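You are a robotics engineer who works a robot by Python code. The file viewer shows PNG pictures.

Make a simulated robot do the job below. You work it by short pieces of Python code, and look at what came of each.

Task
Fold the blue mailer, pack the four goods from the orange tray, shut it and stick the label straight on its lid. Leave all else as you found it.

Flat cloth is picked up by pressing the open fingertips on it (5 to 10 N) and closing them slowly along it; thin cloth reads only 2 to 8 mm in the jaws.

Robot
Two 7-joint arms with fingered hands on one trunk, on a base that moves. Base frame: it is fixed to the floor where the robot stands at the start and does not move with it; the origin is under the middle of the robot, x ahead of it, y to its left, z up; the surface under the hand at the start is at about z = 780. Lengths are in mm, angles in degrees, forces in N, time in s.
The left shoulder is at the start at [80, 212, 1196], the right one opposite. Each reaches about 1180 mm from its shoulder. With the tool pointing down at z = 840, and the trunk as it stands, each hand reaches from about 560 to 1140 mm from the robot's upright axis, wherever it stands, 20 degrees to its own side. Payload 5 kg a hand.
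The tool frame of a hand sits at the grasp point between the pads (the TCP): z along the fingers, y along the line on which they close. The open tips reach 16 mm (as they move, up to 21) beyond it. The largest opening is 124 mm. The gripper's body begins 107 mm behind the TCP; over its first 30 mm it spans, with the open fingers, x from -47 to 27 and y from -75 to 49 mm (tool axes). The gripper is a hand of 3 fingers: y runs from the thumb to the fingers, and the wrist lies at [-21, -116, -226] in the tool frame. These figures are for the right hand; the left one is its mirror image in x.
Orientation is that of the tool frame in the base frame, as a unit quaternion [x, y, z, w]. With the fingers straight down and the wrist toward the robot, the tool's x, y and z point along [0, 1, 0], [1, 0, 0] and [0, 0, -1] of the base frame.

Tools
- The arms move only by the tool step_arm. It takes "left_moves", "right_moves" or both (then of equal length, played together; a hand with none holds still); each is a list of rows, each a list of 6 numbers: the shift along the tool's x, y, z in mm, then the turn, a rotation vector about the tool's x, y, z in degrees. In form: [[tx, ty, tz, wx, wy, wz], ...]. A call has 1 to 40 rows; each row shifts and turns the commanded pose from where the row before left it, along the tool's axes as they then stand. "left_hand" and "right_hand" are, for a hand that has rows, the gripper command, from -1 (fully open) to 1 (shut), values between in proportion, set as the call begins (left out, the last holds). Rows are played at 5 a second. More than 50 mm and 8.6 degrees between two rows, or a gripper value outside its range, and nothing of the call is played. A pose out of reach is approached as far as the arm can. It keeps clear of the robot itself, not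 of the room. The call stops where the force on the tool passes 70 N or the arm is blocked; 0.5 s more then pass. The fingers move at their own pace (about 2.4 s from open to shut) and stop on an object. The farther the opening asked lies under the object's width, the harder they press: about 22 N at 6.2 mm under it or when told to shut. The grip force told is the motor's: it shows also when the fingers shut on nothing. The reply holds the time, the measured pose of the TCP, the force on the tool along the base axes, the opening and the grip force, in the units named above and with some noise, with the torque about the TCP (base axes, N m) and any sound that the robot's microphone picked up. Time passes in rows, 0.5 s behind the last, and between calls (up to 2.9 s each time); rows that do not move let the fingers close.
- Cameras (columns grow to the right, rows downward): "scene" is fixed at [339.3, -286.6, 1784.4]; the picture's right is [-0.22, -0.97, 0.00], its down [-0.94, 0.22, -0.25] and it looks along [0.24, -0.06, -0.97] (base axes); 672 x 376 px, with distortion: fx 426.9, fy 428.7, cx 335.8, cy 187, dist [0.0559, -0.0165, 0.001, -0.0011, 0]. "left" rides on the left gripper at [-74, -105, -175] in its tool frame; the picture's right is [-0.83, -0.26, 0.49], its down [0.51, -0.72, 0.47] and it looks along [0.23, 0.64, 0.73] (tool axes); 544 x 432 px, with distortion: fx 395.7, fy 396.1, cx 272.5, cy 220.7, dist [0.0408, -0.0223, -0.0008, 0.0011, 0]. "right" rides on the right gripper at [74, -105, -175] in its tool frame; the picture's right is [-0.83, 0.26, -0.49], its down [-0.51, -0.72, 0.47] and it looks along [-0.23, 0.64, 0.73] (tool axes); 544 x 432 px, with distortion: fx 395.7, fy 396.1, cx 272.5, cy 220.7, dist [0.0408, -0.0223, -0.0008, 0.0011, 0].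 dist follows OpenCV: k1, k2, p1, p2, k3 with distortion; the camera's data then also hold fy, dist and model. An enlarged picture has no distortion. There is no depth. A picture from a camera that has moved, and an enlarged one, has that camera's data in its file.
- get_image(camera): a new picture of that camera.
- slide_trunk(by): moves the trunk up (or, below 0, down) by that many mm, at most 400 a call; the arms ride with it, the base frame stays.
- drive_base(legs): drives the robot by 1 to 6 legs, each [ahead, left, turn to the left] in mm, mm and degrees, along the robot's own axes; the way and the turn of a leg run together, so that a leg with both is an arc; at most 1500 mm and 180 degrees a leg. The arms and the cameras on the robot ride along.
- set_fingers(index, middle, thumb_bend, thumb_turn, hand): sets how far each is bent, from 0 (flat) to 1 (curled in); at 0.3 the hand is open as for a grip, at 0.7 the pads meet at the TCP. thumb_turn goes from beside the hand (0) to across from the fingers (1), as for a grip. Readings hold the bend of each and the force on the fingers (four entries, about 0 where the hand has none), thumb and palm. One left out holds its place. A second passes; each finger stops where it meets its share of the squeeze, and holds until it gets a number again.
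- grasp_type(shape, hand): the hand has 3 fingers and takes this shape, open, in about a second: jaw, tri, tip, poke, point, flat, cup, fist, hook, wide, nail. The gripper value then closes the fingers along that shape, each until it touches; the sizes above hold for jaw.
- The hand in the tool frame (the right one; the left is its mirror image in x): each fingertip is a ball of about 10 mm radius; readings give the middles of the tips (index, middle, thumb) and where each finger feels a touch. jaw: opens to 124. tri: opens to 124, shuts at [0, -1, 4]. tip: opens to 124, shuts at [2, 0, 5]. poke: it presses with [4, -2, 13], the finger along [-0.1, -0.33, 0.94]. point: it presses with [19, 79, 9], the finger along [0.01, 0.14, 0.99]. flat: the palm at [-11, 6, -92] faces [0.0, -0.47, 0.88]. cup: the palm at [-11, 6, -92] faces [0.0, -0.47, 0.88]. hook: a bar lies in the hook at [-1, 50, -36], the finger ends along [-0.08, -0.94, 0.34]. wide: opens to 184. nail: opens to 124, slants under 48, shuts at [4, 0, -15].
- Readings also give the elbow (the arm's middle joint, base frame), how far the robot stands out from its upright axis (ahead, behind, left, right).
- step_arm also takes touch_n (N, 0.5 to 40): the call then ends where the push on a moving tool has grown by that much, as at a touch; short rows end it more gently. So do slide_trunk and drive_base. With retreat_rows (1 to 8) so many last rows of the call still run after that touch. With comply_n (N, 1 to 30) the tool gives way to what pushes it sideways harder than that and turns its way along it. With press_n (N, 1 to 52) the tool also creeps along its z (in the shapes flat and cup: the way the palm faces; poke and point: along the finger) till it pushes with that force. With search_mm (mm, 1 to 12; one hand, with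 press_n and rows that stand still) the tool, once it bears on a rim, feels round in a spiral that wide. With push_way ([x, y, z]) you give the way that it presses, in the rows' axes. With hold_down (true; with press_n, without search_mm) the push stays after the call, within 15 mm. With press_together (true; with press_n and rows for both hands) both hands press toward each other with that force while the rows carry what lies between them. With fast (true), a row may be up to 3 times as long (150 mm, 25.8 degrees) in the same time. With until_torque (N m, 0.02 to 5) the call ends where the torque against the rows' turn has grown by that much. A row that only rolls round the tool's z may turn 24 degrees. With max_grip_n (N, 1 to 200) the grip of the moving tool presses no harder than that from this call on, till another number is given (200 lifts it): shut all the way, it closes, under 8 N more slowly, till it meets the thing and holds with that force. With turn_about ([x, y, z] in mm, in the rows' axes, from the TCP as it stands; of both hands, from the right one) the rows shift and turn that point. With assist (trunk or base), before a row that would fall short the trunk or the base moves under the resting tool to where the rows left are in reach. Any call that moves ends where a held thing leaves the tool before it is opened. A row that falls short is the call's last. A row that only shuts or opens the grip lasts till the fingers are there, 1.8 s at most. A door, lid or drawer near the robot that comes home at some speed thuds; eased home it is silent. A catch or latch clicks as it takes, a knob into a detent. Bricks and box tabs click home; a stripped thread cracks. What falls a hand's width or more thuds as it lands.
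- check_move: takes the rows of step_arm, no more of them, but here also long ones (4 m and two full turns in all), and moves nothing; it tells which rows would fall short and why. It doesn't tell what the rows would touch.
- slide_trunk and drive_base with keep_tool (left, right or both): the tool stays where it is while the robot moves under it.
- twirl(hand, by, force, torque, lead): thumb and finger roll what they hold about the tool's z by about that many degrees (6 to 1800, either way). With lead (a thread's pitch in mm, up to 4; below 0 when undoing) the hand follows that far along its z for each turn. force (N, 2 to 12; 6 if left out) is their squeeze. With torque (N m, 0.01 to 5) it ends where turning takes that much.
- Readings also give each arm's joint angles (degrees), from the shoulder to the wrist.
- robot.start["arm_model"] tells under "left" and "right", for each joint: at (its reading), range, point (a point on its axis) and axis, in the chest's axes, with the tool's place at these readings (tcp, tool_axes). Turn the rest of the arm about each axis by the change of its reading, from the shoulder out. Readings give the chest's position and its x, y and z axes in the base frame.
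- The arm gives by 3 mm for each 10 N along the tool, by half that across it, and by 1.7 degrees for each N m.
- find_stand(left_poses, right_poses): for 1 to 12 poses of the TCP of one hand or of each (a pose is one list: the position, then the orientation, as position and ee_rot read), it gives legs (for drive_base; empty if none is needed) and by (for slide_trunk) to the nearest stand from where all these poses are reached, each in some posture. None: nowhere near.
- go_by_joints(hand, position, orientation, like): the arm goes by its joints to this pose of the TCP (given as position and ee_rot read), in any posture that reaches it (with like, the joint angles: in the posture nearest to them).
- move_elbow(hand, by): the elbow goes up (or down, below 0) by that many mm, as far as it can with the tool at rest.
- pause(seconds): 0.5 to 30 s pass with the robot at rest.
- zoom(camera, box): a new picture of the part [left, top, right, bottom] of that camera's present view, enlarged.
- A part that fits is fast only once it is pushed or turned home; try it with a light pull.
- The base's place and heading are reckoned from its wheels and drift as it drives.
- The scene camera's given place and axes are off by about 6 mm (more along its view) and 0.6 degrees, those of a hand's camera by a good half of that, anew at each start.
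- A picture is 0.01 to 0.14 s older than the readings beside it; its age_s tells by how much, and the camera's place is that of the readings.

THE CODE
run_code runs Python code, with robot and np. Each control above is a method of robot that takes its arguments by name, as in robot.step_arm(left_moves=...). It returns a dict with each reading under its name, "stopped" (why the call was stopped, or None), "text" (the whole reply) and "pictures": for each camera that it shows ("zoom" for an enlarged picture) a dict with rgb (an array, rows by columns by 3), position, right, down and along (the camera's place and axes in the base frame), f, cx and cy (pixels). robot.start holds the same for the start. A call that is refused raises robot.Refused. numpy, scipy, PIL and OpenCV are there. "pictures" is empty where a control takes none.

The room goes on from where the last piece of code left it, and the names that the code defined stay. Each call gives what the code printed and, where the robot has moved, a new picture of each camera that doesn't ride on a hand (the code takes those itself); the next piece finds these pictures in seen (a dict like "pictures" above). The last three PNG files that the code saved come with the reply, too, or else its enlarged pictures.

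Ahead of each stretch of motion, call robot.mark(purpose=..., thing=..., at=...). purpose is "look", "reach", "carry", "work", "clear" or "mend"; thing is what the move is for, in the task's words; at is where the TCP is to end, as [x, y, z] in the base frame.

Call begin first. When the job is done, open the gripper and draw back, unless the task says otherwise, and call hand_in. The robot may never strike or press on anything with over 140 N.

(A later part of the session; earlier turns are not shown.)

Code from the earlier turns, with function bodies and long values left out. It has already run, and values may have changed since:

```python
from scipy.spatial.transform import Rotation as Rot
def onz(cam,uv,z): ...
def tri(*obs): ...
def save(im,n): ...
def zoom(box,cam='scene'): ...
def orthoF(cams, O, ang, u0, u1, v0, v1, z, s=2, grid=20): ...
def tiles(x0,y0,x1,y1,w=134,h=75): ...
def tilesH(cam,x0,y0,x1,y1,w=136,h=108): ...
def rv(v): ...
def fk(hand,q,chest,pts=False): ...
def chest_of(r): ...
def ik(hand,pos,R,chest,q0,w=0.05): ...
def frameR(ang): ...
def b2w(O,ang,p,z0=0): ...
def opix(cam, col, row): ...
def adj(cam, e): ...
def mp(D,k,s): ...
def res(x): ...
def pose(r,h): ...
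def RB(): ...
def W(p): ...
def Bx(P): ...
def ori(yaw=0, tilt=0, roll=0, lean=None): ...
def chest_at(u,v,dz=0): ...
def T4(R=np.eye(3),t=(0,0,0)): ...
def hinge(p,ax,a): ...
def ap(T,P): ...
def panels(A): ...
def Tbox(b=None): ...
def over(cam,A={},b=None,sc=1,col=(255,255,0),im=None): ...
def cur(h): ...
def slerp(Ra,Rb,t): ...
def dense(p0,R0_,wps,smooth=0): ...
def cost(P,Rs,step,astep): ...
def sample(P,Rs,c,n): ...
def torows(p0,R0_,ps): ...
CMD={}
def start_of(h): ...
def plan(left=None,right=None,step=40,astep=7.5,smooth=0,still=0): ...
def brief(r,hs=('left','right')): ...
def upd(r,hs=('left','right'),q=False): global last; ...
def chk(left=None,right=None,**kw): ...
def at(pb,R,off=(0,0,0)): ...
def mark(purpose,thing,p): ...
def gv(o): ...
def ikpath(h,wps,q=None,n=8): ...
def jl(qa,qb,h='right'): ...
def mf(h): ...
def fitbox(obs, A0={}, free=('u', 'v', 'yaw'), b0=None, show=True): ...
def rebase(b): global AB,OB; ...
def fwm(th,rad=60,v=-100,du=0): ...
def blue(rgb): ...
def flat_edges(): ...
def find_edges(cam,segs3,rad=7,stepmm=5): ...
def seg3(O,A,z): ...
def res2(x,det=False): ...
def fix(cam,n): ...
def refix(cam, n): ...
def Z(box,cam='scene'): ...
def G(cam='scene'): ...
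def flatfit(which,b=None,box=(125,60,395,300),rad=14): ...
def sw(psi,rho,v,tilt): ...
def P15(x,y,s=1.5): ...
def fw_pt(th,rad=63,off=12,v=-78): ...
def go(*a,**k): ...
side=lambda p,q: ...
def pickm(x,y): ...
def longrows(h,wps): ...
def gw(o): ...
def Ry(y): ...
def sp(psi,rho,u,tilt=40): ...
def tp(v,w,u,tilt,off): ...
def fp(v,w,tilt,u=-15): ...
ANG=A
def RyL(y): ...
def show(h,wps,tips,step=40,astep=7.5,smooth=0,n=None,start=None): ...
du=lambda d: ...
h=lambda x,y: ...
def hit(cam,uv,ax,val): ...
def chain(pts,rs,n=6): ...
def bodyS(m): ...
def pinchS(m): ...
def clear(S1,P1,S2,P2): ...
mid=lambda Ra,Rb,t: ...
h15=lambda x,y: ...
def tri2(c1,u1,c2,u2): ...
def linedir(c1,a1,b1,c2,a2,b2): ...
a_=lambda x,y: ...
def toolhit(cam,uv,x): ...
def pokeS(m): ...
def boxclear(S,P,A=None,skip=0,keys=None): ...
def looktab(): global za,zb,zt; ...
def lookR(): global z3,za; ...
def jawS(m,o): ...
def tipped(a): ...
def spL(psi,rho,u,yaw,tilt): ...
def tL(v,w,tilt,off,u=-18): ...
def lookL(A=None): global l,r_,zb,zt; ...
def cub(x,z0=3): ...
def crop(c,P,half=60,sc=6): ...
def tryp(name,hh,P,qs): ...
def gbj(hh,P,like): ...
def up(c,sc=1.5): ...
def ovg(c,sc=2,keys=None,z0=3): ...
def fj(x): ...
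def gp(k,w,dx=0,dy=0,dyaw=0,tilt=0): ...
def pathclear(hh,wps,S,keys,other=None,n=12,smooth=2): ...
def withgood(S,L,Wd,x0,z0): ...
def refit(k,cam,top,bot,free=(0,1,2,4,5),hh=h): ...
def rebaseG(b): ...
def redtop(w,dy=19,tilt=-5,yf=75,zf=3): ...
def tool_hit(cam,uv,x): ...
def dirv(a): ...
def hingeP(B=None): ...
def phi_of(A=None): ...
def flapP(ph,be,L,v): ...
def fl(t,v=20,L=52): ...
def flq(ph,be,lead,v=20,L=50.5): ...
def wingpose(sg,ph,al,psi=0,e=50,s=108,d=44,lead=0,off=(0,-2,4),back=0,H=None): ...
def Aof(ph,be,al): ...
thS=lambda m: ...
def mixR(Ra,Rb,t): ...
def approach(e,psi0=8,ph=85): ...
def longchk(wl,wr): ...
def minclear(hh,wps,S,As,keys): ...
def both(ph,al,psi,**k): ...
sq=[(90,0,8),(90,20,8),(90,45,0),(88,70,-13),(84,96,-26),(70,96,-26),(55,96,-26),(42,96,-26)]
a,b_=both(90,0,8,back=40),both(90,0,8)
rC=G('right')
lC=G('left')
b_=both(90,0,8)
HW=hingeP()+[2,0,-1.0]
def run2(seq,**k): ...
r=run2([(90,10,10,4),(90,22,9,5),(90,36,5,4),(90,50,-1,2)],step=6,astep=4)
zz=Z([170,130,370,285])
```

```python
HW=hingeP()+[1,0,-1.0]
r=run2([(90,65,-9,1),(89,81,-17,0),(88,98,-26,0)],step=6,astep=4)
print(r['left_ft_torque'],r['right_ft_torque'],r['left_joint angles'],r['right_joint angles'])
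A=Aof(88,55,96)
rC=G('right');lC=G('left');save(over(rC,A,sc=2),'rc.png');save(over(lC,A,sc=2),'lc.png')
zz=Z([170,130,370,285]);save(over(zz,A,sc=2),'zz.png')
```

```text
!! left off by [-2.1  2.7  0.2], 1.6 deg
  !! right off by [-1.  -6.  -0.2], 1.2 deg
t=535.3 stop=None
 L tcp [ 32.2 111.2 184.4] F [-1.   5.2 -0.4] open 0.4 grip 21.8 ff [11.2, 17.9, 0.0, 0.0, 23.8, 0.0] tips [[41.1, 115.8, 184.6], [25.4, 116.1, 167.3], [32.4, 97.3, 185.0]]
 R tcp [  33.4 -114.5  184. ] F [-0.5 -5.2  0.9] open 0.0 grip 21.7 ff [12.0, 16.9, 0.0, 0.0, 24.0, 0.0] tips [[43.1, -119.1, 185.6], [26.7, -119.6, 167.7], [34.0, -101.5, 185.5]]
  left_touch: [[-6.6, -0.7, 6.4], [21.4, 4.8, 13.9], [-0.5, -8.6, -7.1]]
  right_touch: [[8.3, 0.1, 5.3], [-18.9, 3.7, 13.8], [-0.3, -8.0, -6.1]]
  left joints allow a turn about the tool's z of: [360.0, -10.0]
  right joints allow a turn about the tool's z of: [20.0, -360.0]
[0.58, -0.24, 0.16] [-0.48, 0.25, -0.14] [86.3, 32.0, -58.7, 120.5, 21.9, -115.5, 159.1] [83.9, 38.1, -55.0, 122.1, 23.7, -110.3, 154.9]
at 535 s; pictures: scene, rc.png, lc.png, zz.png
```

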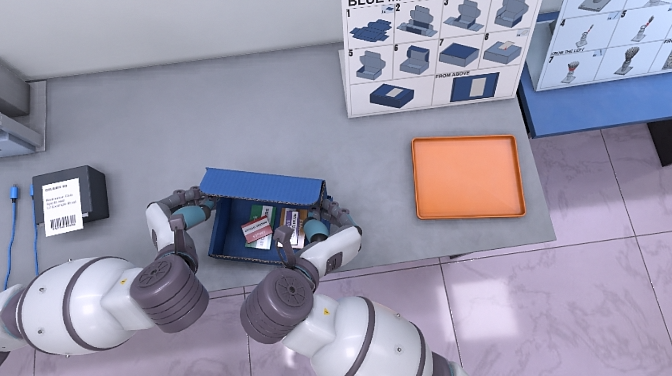

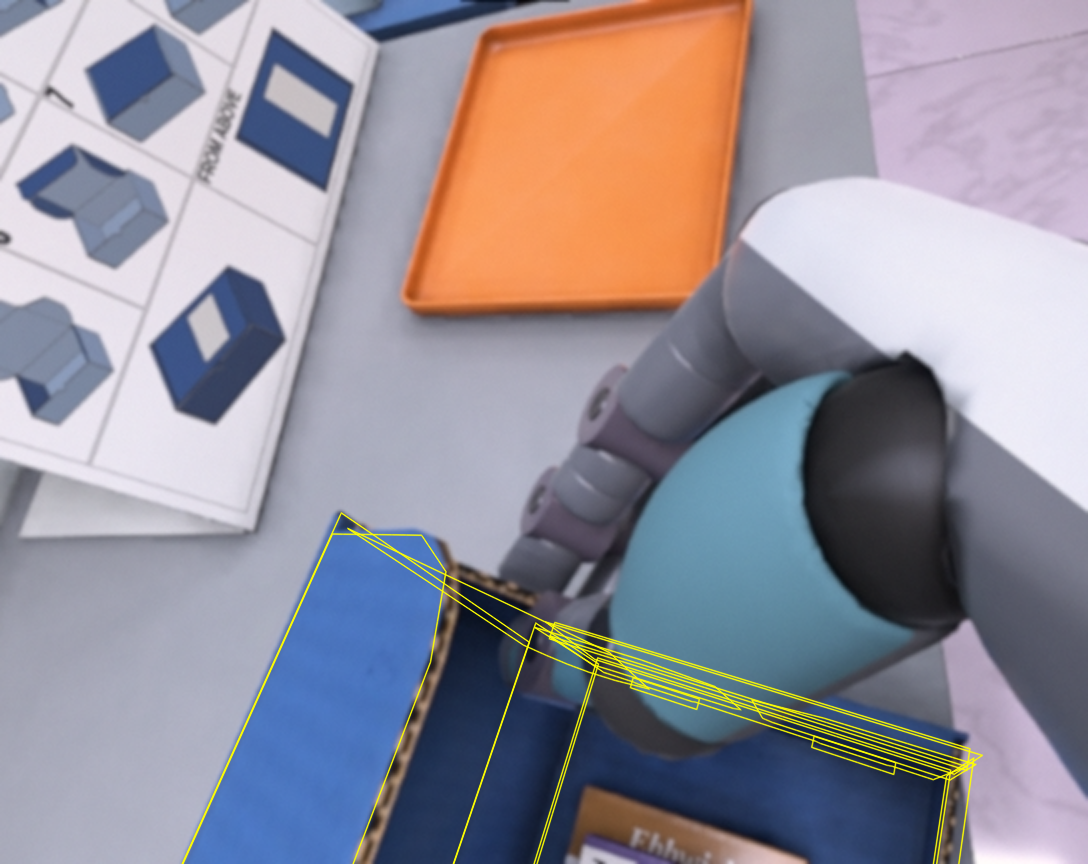

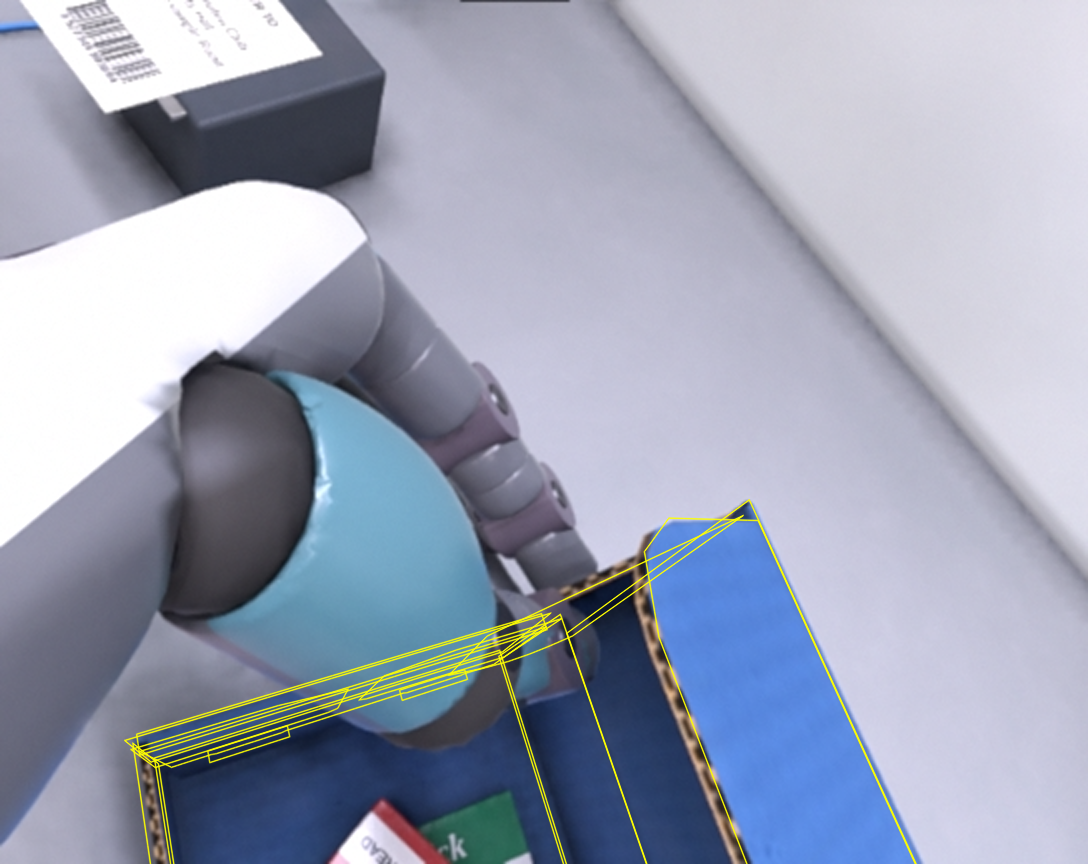

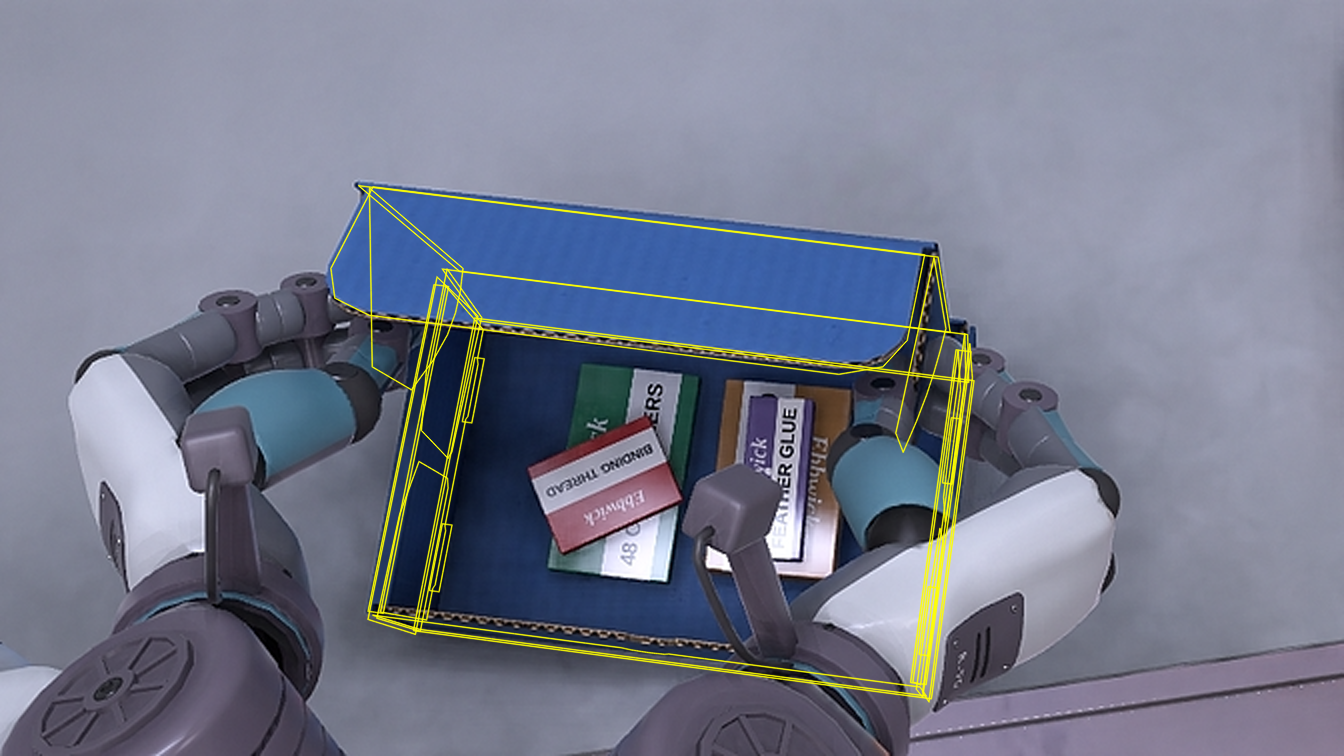

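```python
lab1=lC;labS=Z([20,160,132,250])
HW=hingeP()+[2,-0.5,-1.0]
mark('work','blue mailer: bring the lid down, wings inside',both(42,98,-23)[1][0])
r=run2([(80,98,-25),(71,98,-24),(62,98,-23)],step=7,astep=3)
print(r['left_ft_torque'],r['right_ft_torque'],r['left_joint angles'],r['right_joint angles'])
A=Aof(62,55,94)
rC=G('right');lC=G('left');save(over(rC,A,{'u':3},sc=2),'rc.png');save(over(lC,A,{'u':3},sc=2),'lc.png')
zz=Z([170,130,370,285]);save(over(zz,A,{'u':3},sc=2),'zz.png')
```

```text
!! left off by [-1.   1.8  1. ], 1.2 deg
  !! right off by [-0.5 -3.9  1.4], 1.1 deg
t=537.6 stop=None
 L tcp [ -8.4 109.6 152.5] F [-0.4  3.5  0.7] open 1.4 grip 22.2 ff [9.9, 16.5, 0.0, 0.0, 22.7, 0.0] tips [[-0.6, 116.3, 158.5], [-8.3, 114.8, 135.2], [-8.2, 97.5, 153.6]]
 R tcp [  -7.8 -112.7  152.9] F [ 0.4 -4.2  1.3] open 0.0 grip 22.0 ff [12.9, 13.4, 0.1, 0.0, 22.6, 0.1] tips [[0.0, -117.6, 158.7], [-7.0, -117.0, 134.9], [-7.2, -99.7, 154.3]]
  left_touch: [[-9.5, 0.2, 5.5], [20.5, 4.1, 12.8], [-0.1, -6.6, -5.9]]
  right_touch: [[8.2, -0.4, 7.1], [-20.2, 3.2, 12.3], [-0.6, -5.6, -3.9]]
  left joints allow a turn about the tool's z of: [220.0, -90.0]
  right joints allow a turn about the tool's z of: [80.0, -360.0]
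[0.43, -0.04, 0.31] [-0.25, 0.12, -0.26] [71.2, 33.4, -64.5, 127.9, -17.6, -107.4, 164.3] [65.6, 39.0, -57.1, 130.1, -15.8, -100.0, 161.6]
at 538 s; pictures: scene, rc.png, lc.png, zz.png
```

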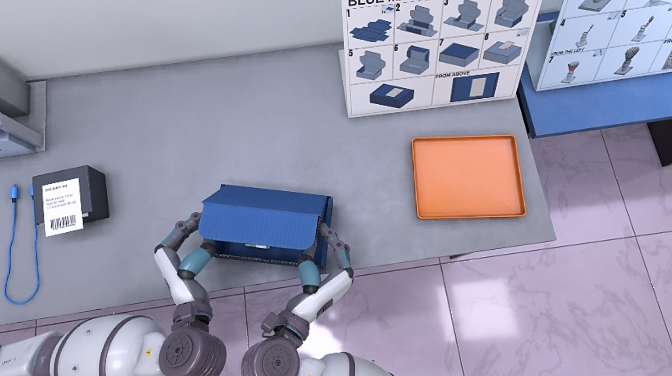

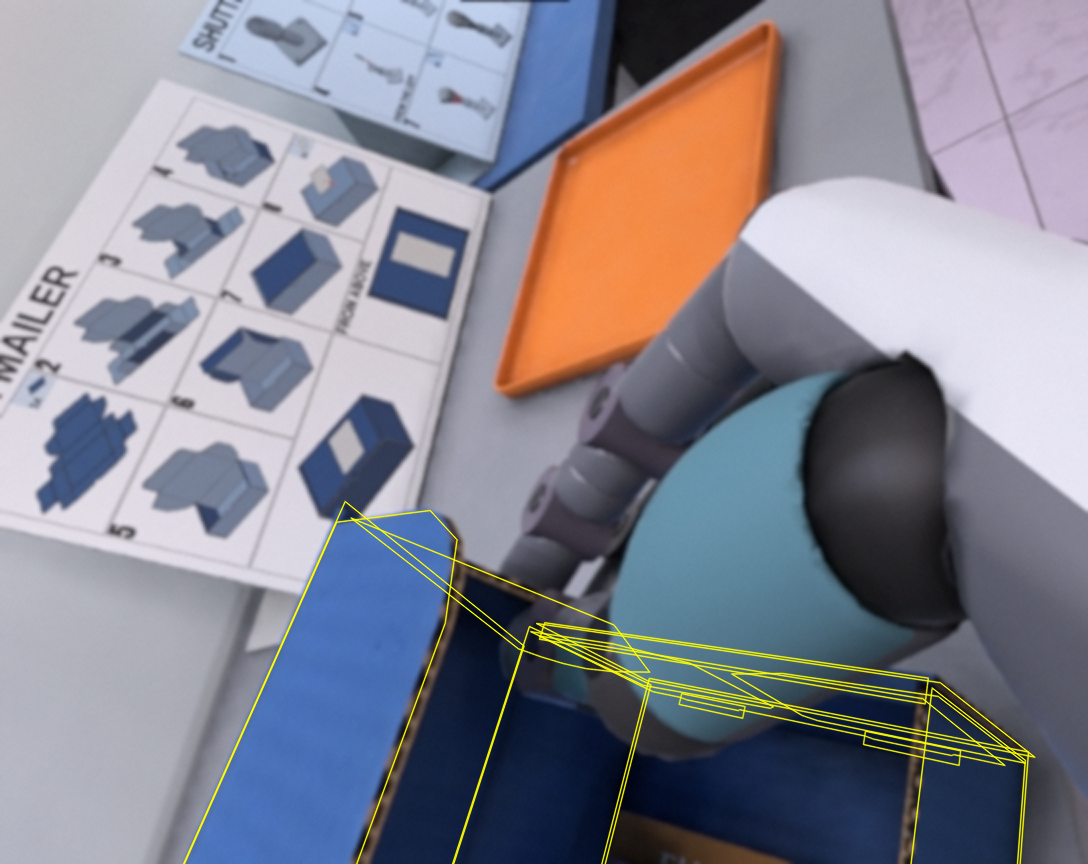

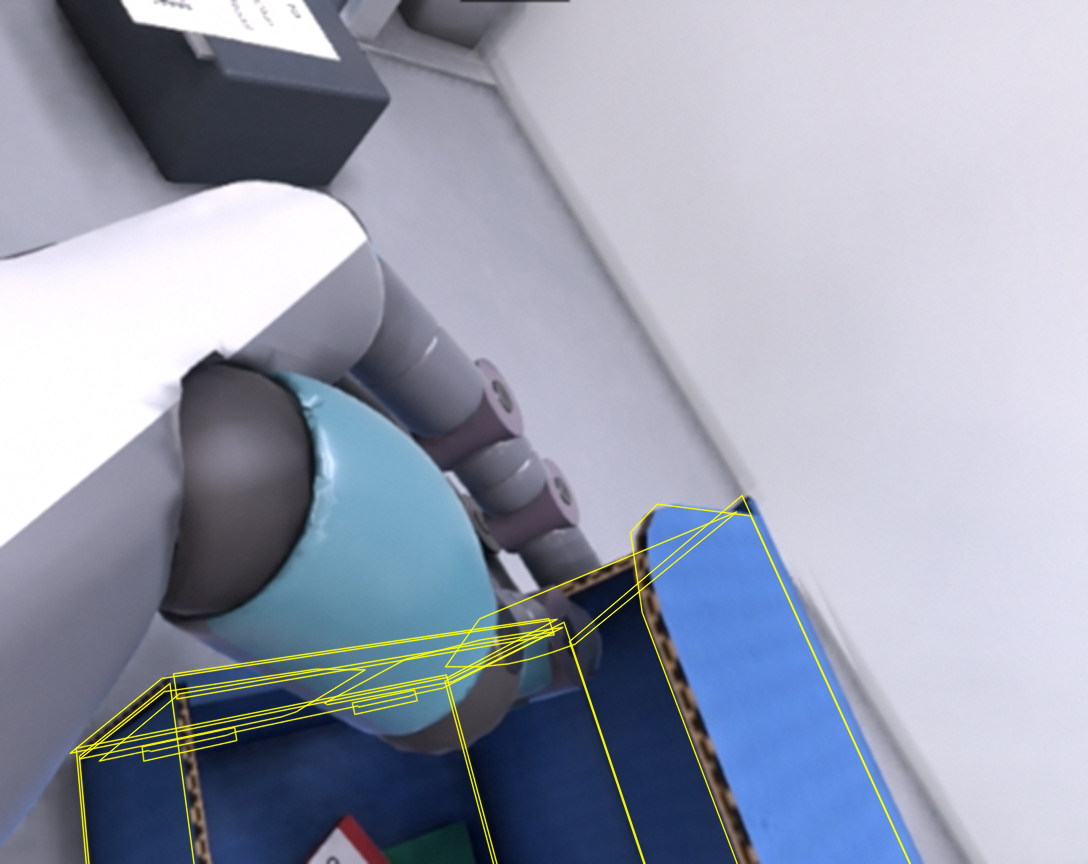

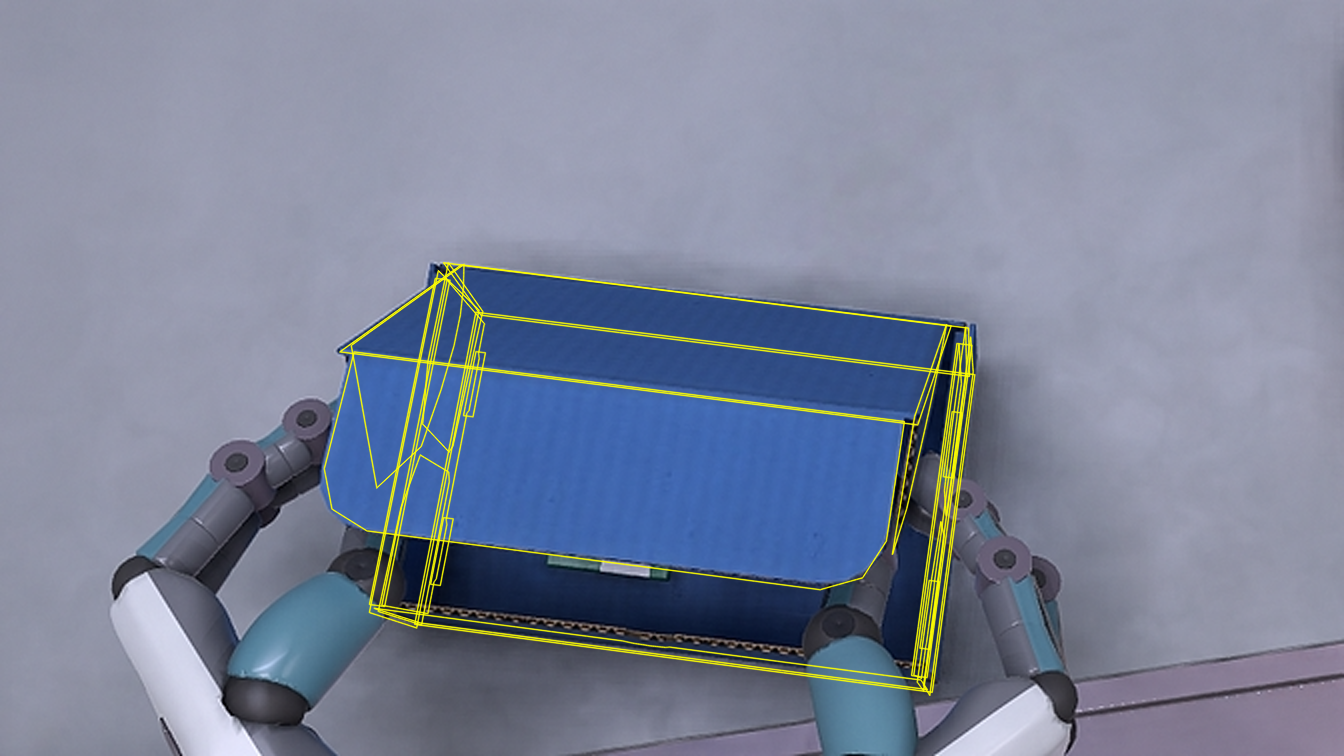

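```python
seq=[(54,98,-23),(47,97,-23),(40,95,-22)]
P=[both(*x,off=(0,-1.3,4)) for x in seq];chk(left=[p[0] for p in P],right=[p[1] for p in P],step=7,astep=3)
r=run2(seq,step=7,astep=3)
print(r['left_ft_torque'],r['right_ft_torque'],r['left_joint angles'],r['right_joint angles'])
A=Aof(40,55,92)
rC=G('right');lC=G('left');save(over(rC,A,{'u':3},sc=2),'rc.png');save(over(lC,A,{'u':3},sc=2),'lc.png')
zz=Z([170,150,370,305]);save(up(zz,2),'zz.png')
```

```text
every row is in reach
left fingertips at the last pose, as now bent (base frame): [[533.0, -51.0, 902.0], [534.0, -52.0, 877.0], [521.0, -66.0, 894.0]]
right fingertips at the last pose, as now bent (base frame): [[455.0, -270.0, 902.0], [456.0, -270.0, 877.0], [455.0, -251.0, 894.0]]
  !! left off by [-0.   2.2  2. ], 0.9 deg
  !! right off by [ 0.3 -3.2  1.7], 0.9 deg
t=539.7 stop=None
 L tcp [-29.2 112.4 113.2] F [1.2 2.2 1.6] open 1.6 grip 21.9 ff [9.5, 14.8, 0.0, 0.0, 21.5, 0.0] tips [[-24.0, 118.7, 121.9], [-22.4, 117.2, 97.4], [-29.7, 100.3, 113.9]]
 R tcp [ -28.9 -114.4  112.9] F [ 0.2 -3.4  0.1] open 0.0 grip 22.4 ff [12.7, 11.8, 0.1, 0.0, 21.1, 0.0] tips [[-23.7, -118.8, 121.4], [-21.3, -119.2, 96.7], [-29.6, -101.4, 114.0]]
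  left_touch: [[-8.4, 0.6, 6.8], [20.7, 3.4, 12.1], [-0.4, -5.7, -2.6]]
  right_touch: [[7.3, 0.1, 6.0], [-20.0, 3.4, 11.1], [0.5, -4.1, -0.7]]
  left joints allow a turn about the tool's z of: [190.0, -120.0]
  right joints allow a turn about the tool's z of: [130.0, -270.0]
[0.25, -0.02, 0.34] [-0.1, 0.05, -0.26] [53.0, 32.4, -61.3, 121.7, -52.7, -88.8, 172.0] [45.3, 35.9, -51.1, 123.6, -51.8, -78.8, 171.6]
at 540 s; pictures: scene, rc.png, lc.png, zz.png
```

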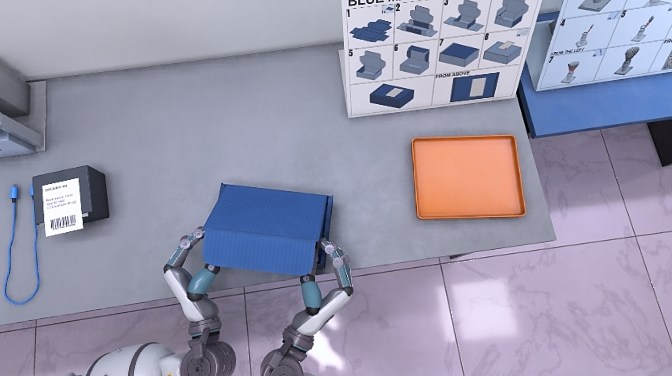

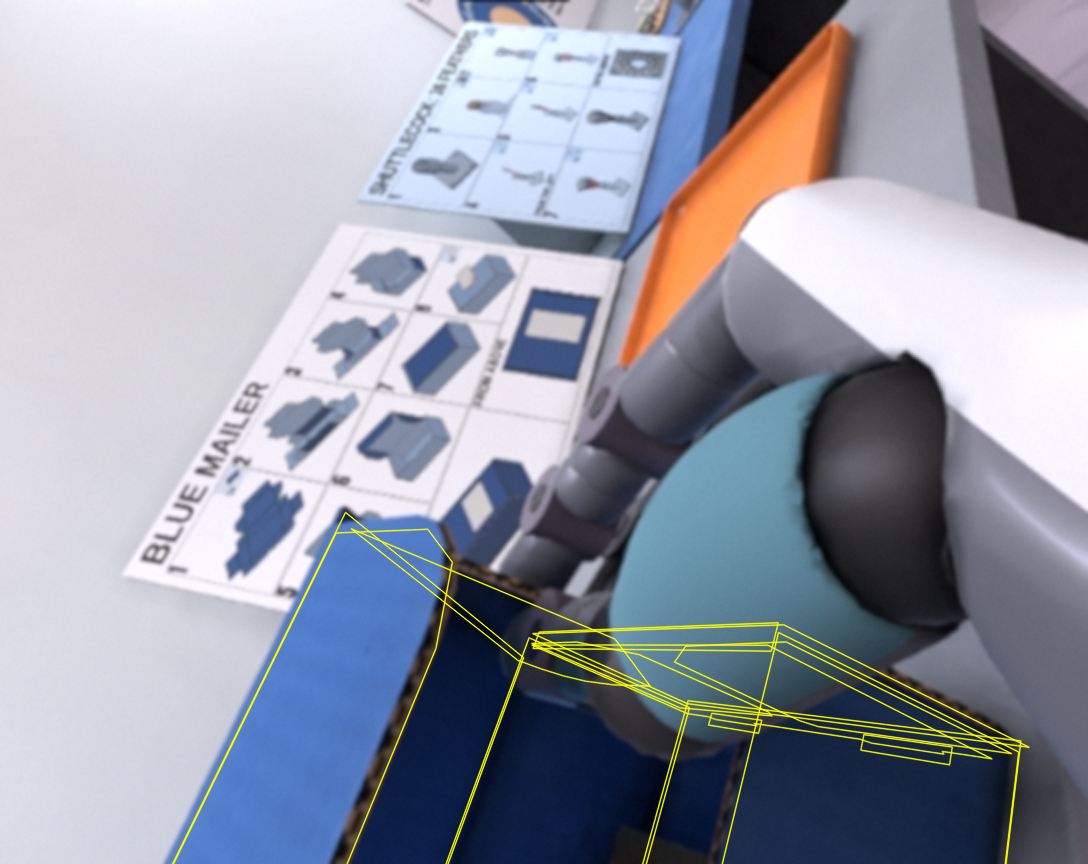

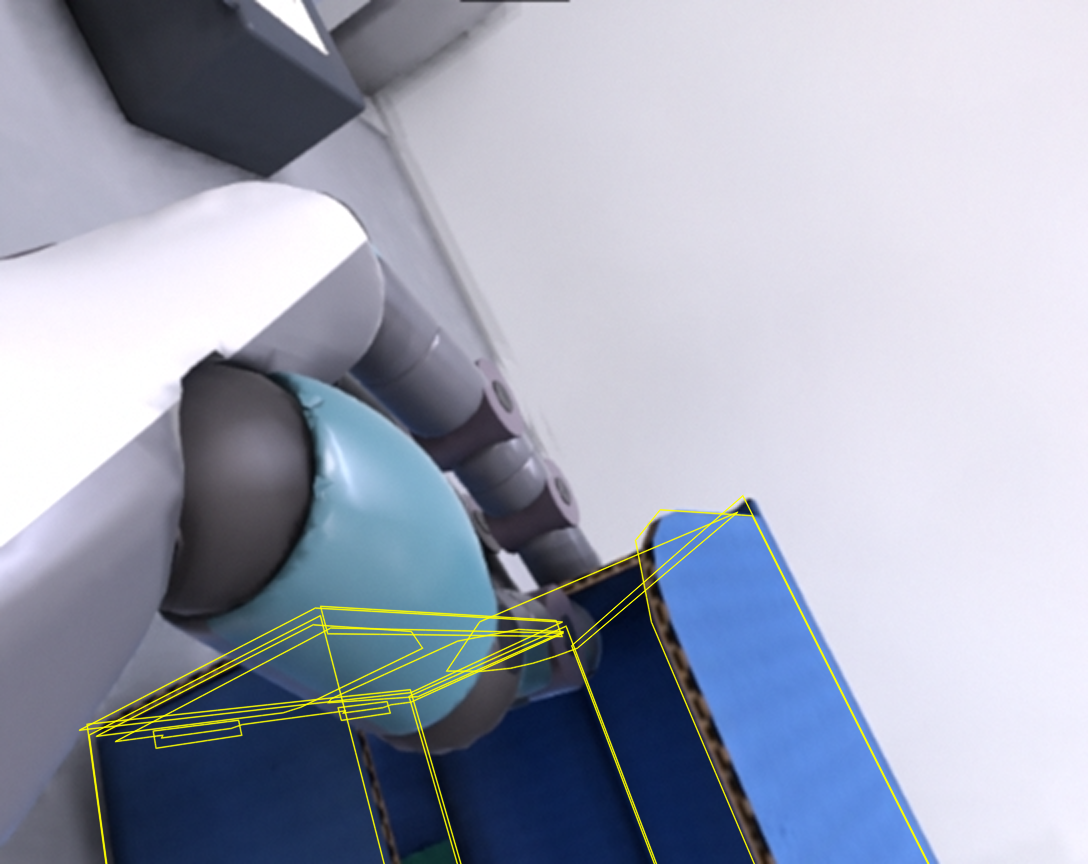

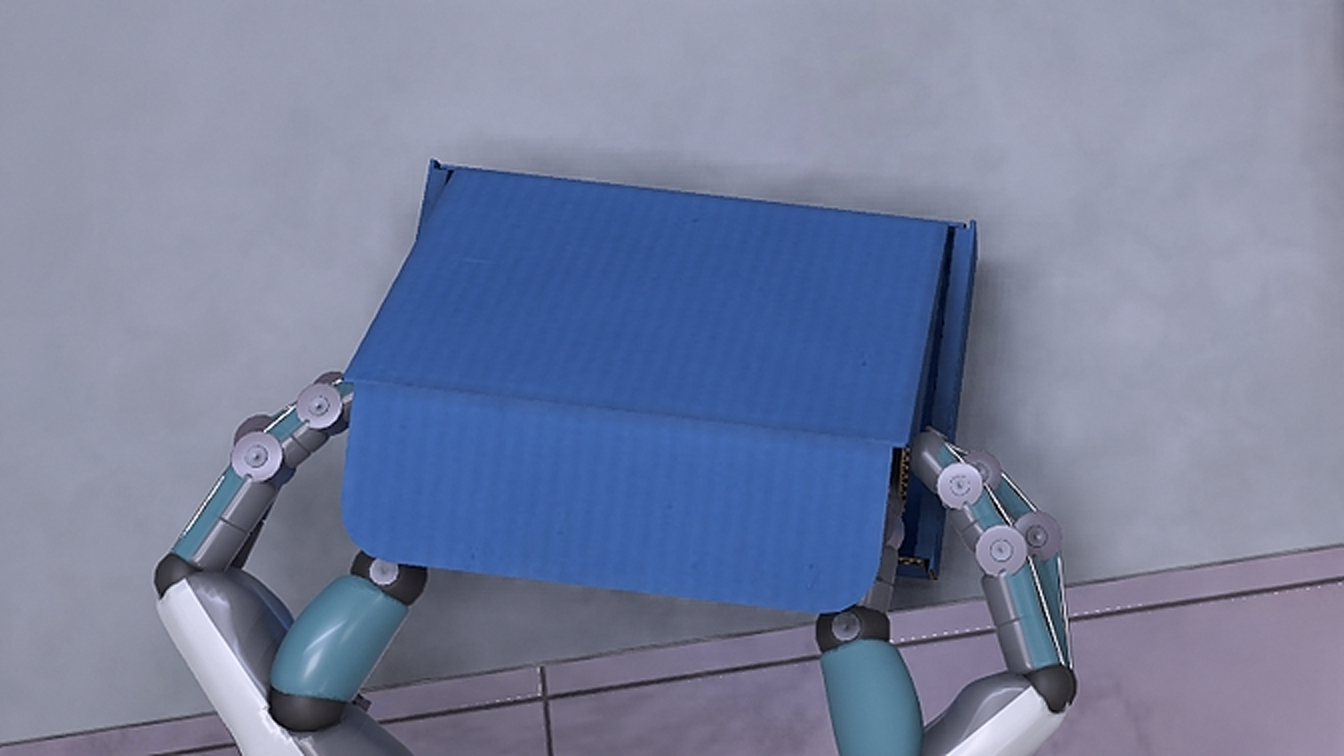

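```python
obs=[(zz,h(431,160),'SL',(78,199.5,0)),(zz,h(976,222),'SR',(78,-199.5,0)),(zz,h(939,568),'SR',(-78,-199.5,0)),(zz,h(455,168),'Lid',(152.2,113,0)),(zz,h(947,225),'Lid',(152.2,-113,0)),
(zz,h(343,378),'Lid',(302.6,113,0)),(zz,h(908,447),'Lid',(302.6,-113,0)),(zz,h(380,558),'Flap',(371.5,86,1.2)),(zz,h(832,612),'Flap',(371.5,-86,1.2)),
(lC,h(753,498),'Lid',(302.6,113,0)),(rC,h(345,511),'Lid',(302.6,-113,0)),(lC,h(100,727),'base',(-76.5,123.5,0)),(rC,h(1020,735),'base',(-76.5,-123.5,0))]
b,A=fitbox(obs,Aof(41,55,90),free=('u','v','yaw','B','Lid','Flap'));print(phi_of(A))
save(over(zz,A,b,sc=2),'zz.png');save(over(rC,A,b,sc=2),'rc.png')
```

```text
{'u': 8.6, 'v': -0.4, 'yaw': 0.6, 'B': 89.1, 'Lid': 50.5, 'Flap': 47.6} res mm [ 1.4  1.6  0.   1.3 -2.6  2.1  1.7 -1.3  1.7 -1.8  0.7  0.4  0.4 -0.8  2.4  2.3 -5.2  1.5  0.3 -1.  -2.7 -1.1 -1.2  0.9 -5.7  0.2]
40.392559187701835
at 540 s; pictures: zz.png, rc.png
```

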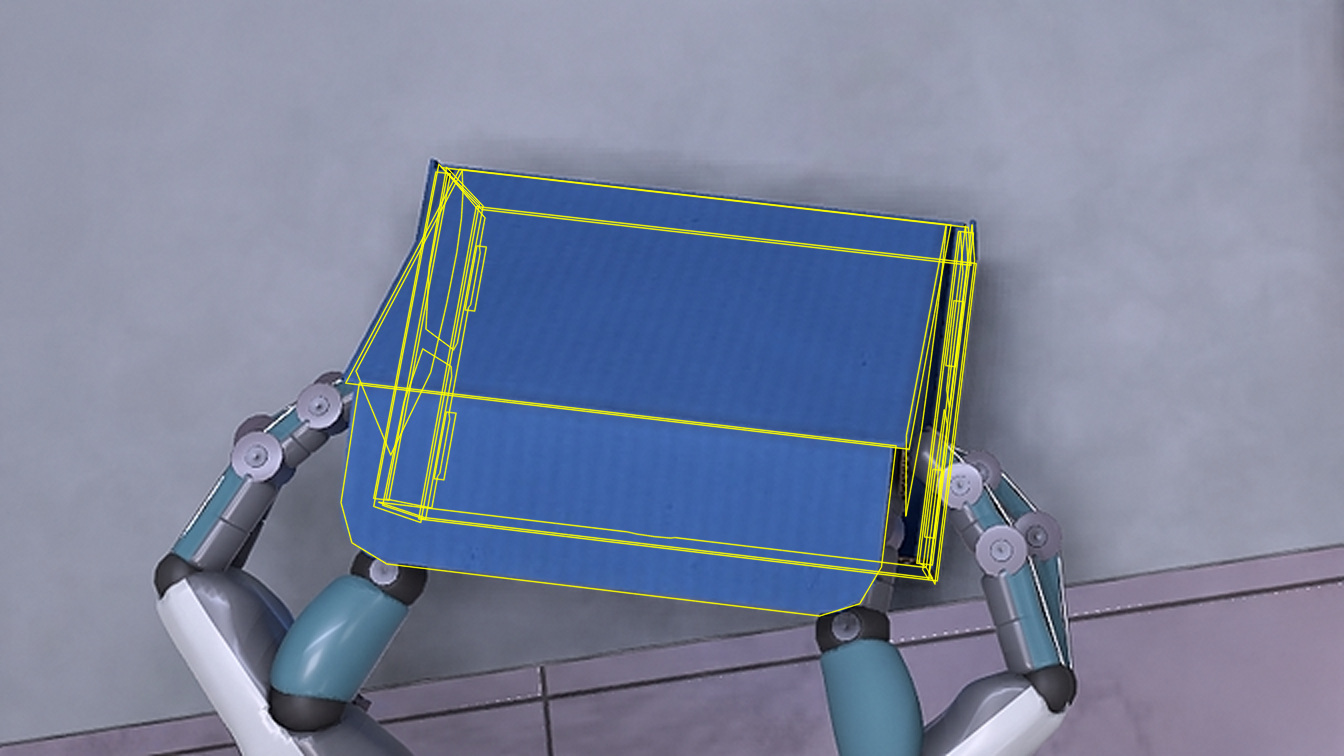

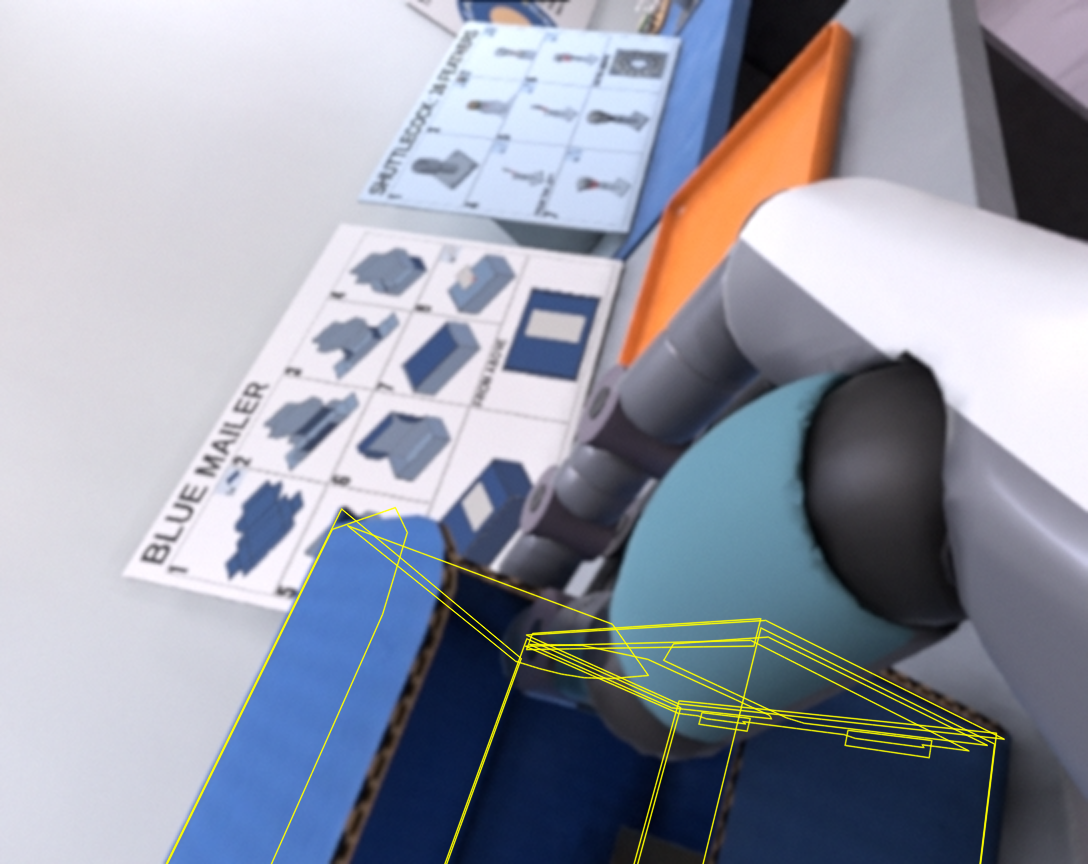

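```python
rebaseG({'u':7.5,'v':-0.4,'yaw':0.6});ANG.update(B=88.5,Lid=51.0,Flap=55,WL=89,WR=89)
def shutS(m): return np.array([(8*m,7.5,4,9),(-16*m,7.5,4.5,9),(0,-10,3,9),(8*m,5,13.5,2.5),(-16*m,5,14,2.5),(0,-8,12.5,2.5),(8*m,28,-14,12),(-16*m,28,-14,12),(0,-32,-20,13),(8*m,45,-44,13),(-16*m,45,-44,13),(0,-40,-62,20)],float)
def place(S,R,P,n,anchor,pen=0):
    Rb=RB().T@R;C=S[:,:3]@Rb.T;g=C@n-S[:,3];i=g.argmin();a=Rb@np.array(anchor,float)
    t=P-(a-n*(a@n))-n*(g[i]+pen);return (W(t),R),int(i)
def lidtouch(ph,s,R,m=1,v=0,pen=0,anchor=(4,2,5)):
    n=dirv(ph+90);return place(shutS(m),R,hingeP()+s*dirv(ph)+1.25*n+[0,v,0],n,(anchor[0]*m,)+tuple(anchor[1:]),pen)
Rlid=ori(72,12)
for ph in(40.5,30,20,0): P,i=lidtouch(ph,62,Rlid);print(ph,Bx(P[0]).round(1),i)
CMD.pop('right',None);p0,R0=cur('right');PLw=cur('left');b0=Bx(p0)
Ppre=lidtouch(40.5,62,Rlid,pen=-22)[0]
wr=[(W(b0+[-42,-1,4]),R0),(W([-88,-160,128]),mid(R0,Rlid,.12)),(W([-70,-185,185]),mid(R0,Rlid,.45)),(W([-5,-120,205]),mid(R0,Rlid,.8)),(W([42,-35,172]),Rlid),Ppre]
print(np.degrees(np.linalg.norm(Rot.from_matrix(R0.T@Rlid).as_rotvec())),[(RB().T@mid(R0,Rlid,t))[:,1:].T.round(2).tolist() for t in(0,.25,.5,.75,1)])
pathclear('right',wr,jawS(1,26),['Lid','Flap','WR','F','aR'],(thS(-1),PLw),20)
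print(robot.check_move(right_moves=torows(p0,R0,wr))['text'])
```

```text
box at [ 523.15 -170.97] -19.484004438681445
40.5 [ 41.4  -4.1 130.1] 3
30 [ 33.5  -4.1 122.4] 3
20 [ 27.3  -4.1 114. ] 5
0 [19.4 -4.1 94.5] 5
149.78578440620646 [[[0.3, -0.95, -0.06], [0.95, 0.3, 0.02]], [[0.65, -0.66, 0.37], [0.75, 0.65, -0.16]], [[0.79, -0.09, 0.61], [0.45, 0.76, -0.47]], [[0.66, 0.53, 0.54], [0.19, 0.58, -0.79]], [[0.3, 0.93, 0.21], [0.06, 0.2, -0.98]]]
[ -80. -116.  117.] 42.4 {'aR': (15, 18), 'WR': (15, 18), 'F': (18, 18)}
[ -84. -137.  122.] 89.9 {'WR': (25, 36), 'Flap': (27, 38), 'aR': (34, 18)}
[ -88. -157.  127.] 137.8 {'Flap': (37, 36), 'WR': (37, 36), 'F': (41, 36)}
[ -85. -164.  136.] 170.1 {'Flap': (38, 36), 'WR': (43, 36), 'aR': (49, 36)}
[ -82. -168.  146.] 196.3 {'Flap': (38, 36), 'WR': (48, 36), 'aR': (57, 36)}
[ -79. -172.  155.] 215.0 {'Flap': (40, 36), 'WR': (53, 36), 'Lid': (60, 0)}
[ -76. -176.  165.] 230.1 {'Flap': (45, 36), 'WR': (59, 36), 'Lid': (60, 0)}
[ -73. -180.  175.] 238.4 {'Flap': (51, 36), 'Lid': (62, 0), 'WR': (65, 36)}
[ -70. -185.  184.] 247.1 {'Flap': (58, 36), 'Lid': (65, 0), 'WR': (69, 0)}
[ -61. -176.  188.] 242.5 {'Flap': (52, 36), 'Lid': (54, 0), 'WR': (57, 0)}
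[ -50. -165.  191.] 236.6 {'Lid': (43, 0), 'Flap': (45, 36), 'WR': (47, 0)}
[ -40. -155.  194.] 229.9 {'Lid': (36, 0), 'Flap': (38, 36), 'WR': (39, 0)}
[ -30. -145.  197.] 220.2 {'Lid': (27, 36), 'WR': (31, 36), 'Flap': (32, 36)}
[ -20. -135.  200.] 211.2 {'Lid': (20, 36), 'WR': (23, 36), 'Flap': (25, 36)}
[  -9. -124.  204.] 203.1 {'Lid': (18, 36), 'WR': (20, 36), 'Flap': (22, 36)}
[   2. -107.  200.] 187.0 {'Lid': (15, 36), 'WR': (16, 36), 'Flap': (19, 36)}
[ 15. -83. 191.] 166.1 {'Lid': (18, 36), 'WR': (20, 37), 'Flap': (25, 39)}
[ 28. -60. 182.] 147.1 {'Lid': (22, 36), 'WR': (32, 40), 'Flap': (37, 43)}
[ 41. -36. 172.] 128.9 {'Lid': (26, 36), 'WR': (49, 43), 'Flap': (51, 43)}
[ 56.  -4. 147.] 106.6 {'Lid': (16, 36), 'Flap': (57, 47), 'WR': (58, 47)}
every row is in reach
right fingertips at the last pose, as now bent (base frame): [[572.0, -179.0, 924.0], [593.0, -193.0, 924.0], [568.0, -199.0, 921.0]]
at 540 s; pictures: scene
```

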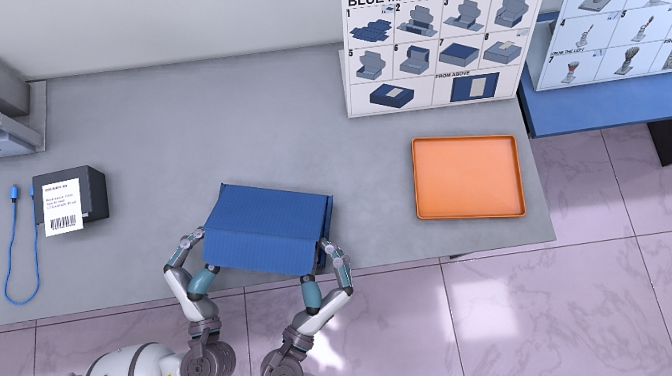

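```python
mark('clear','blue mailer: right wing',wr[1][0])
pl,Rl=start_of('left')
r=go(left=[(pl+RB()@np.array([0,2.0,0]),Rl)],right=[(p0,R0)],still=3,right_hand=gv(26),max_grip_n=9)
print(r['left_ft_torque'],r['right_ft_torque'])
zz=Z([170,150,370,305]);save(over(zz,ANG,sc=2),'zz.png')
rC=G('right');save(over(rC,ANG,sc=2),'rc.png')
```

```text
!! right off by [-0.2  2.9 -1.5], 0.6 deg
t=540.9 stop=None
 L tcp [-36.5 112.5 112.2] F [0.2 0.4 2.5] open 2.1 grip 9.4 ff [1.4, 7.9, 0.0, 0.0, 9.0, 0.0] tips [[-30.3, 119.6, 121.1], [-29.9, 118.1, 95.5], [-37.2, 100.4, 112.9]]
 R tcp [ -37.8 -110.7  111.4] F [-1.2 -0.3 -0.3] open 27.9 grip 0.1 ff [0.0, 0.0, 0.0, 0.0, 0.1, 0.0] tips [[-25.8, -133.7, 118.4], [-25.8, -131.9, 93.7], [-42.3, -87.2, 113.5]]
  left_mean force: [1.12, 1.17, 2.0]
  left_touch: [[-7.2, 0.3, 5.7], [16.4, 1.6, 7.7], [-0.1, -4.8, 2.0]]
  right_mean force: [-1.11, -1.07, 0.0]
  left joints allow a turn about the tool's z of: [190.0, -120.0]
  right joints allow a turn about the tool's z of: [130.0, -270.0]
[0.13, -0.04, 0.07] [-0.02, 0.02, -0.01]
at 541 s; pictures: scene, zz.png, rc.png
```

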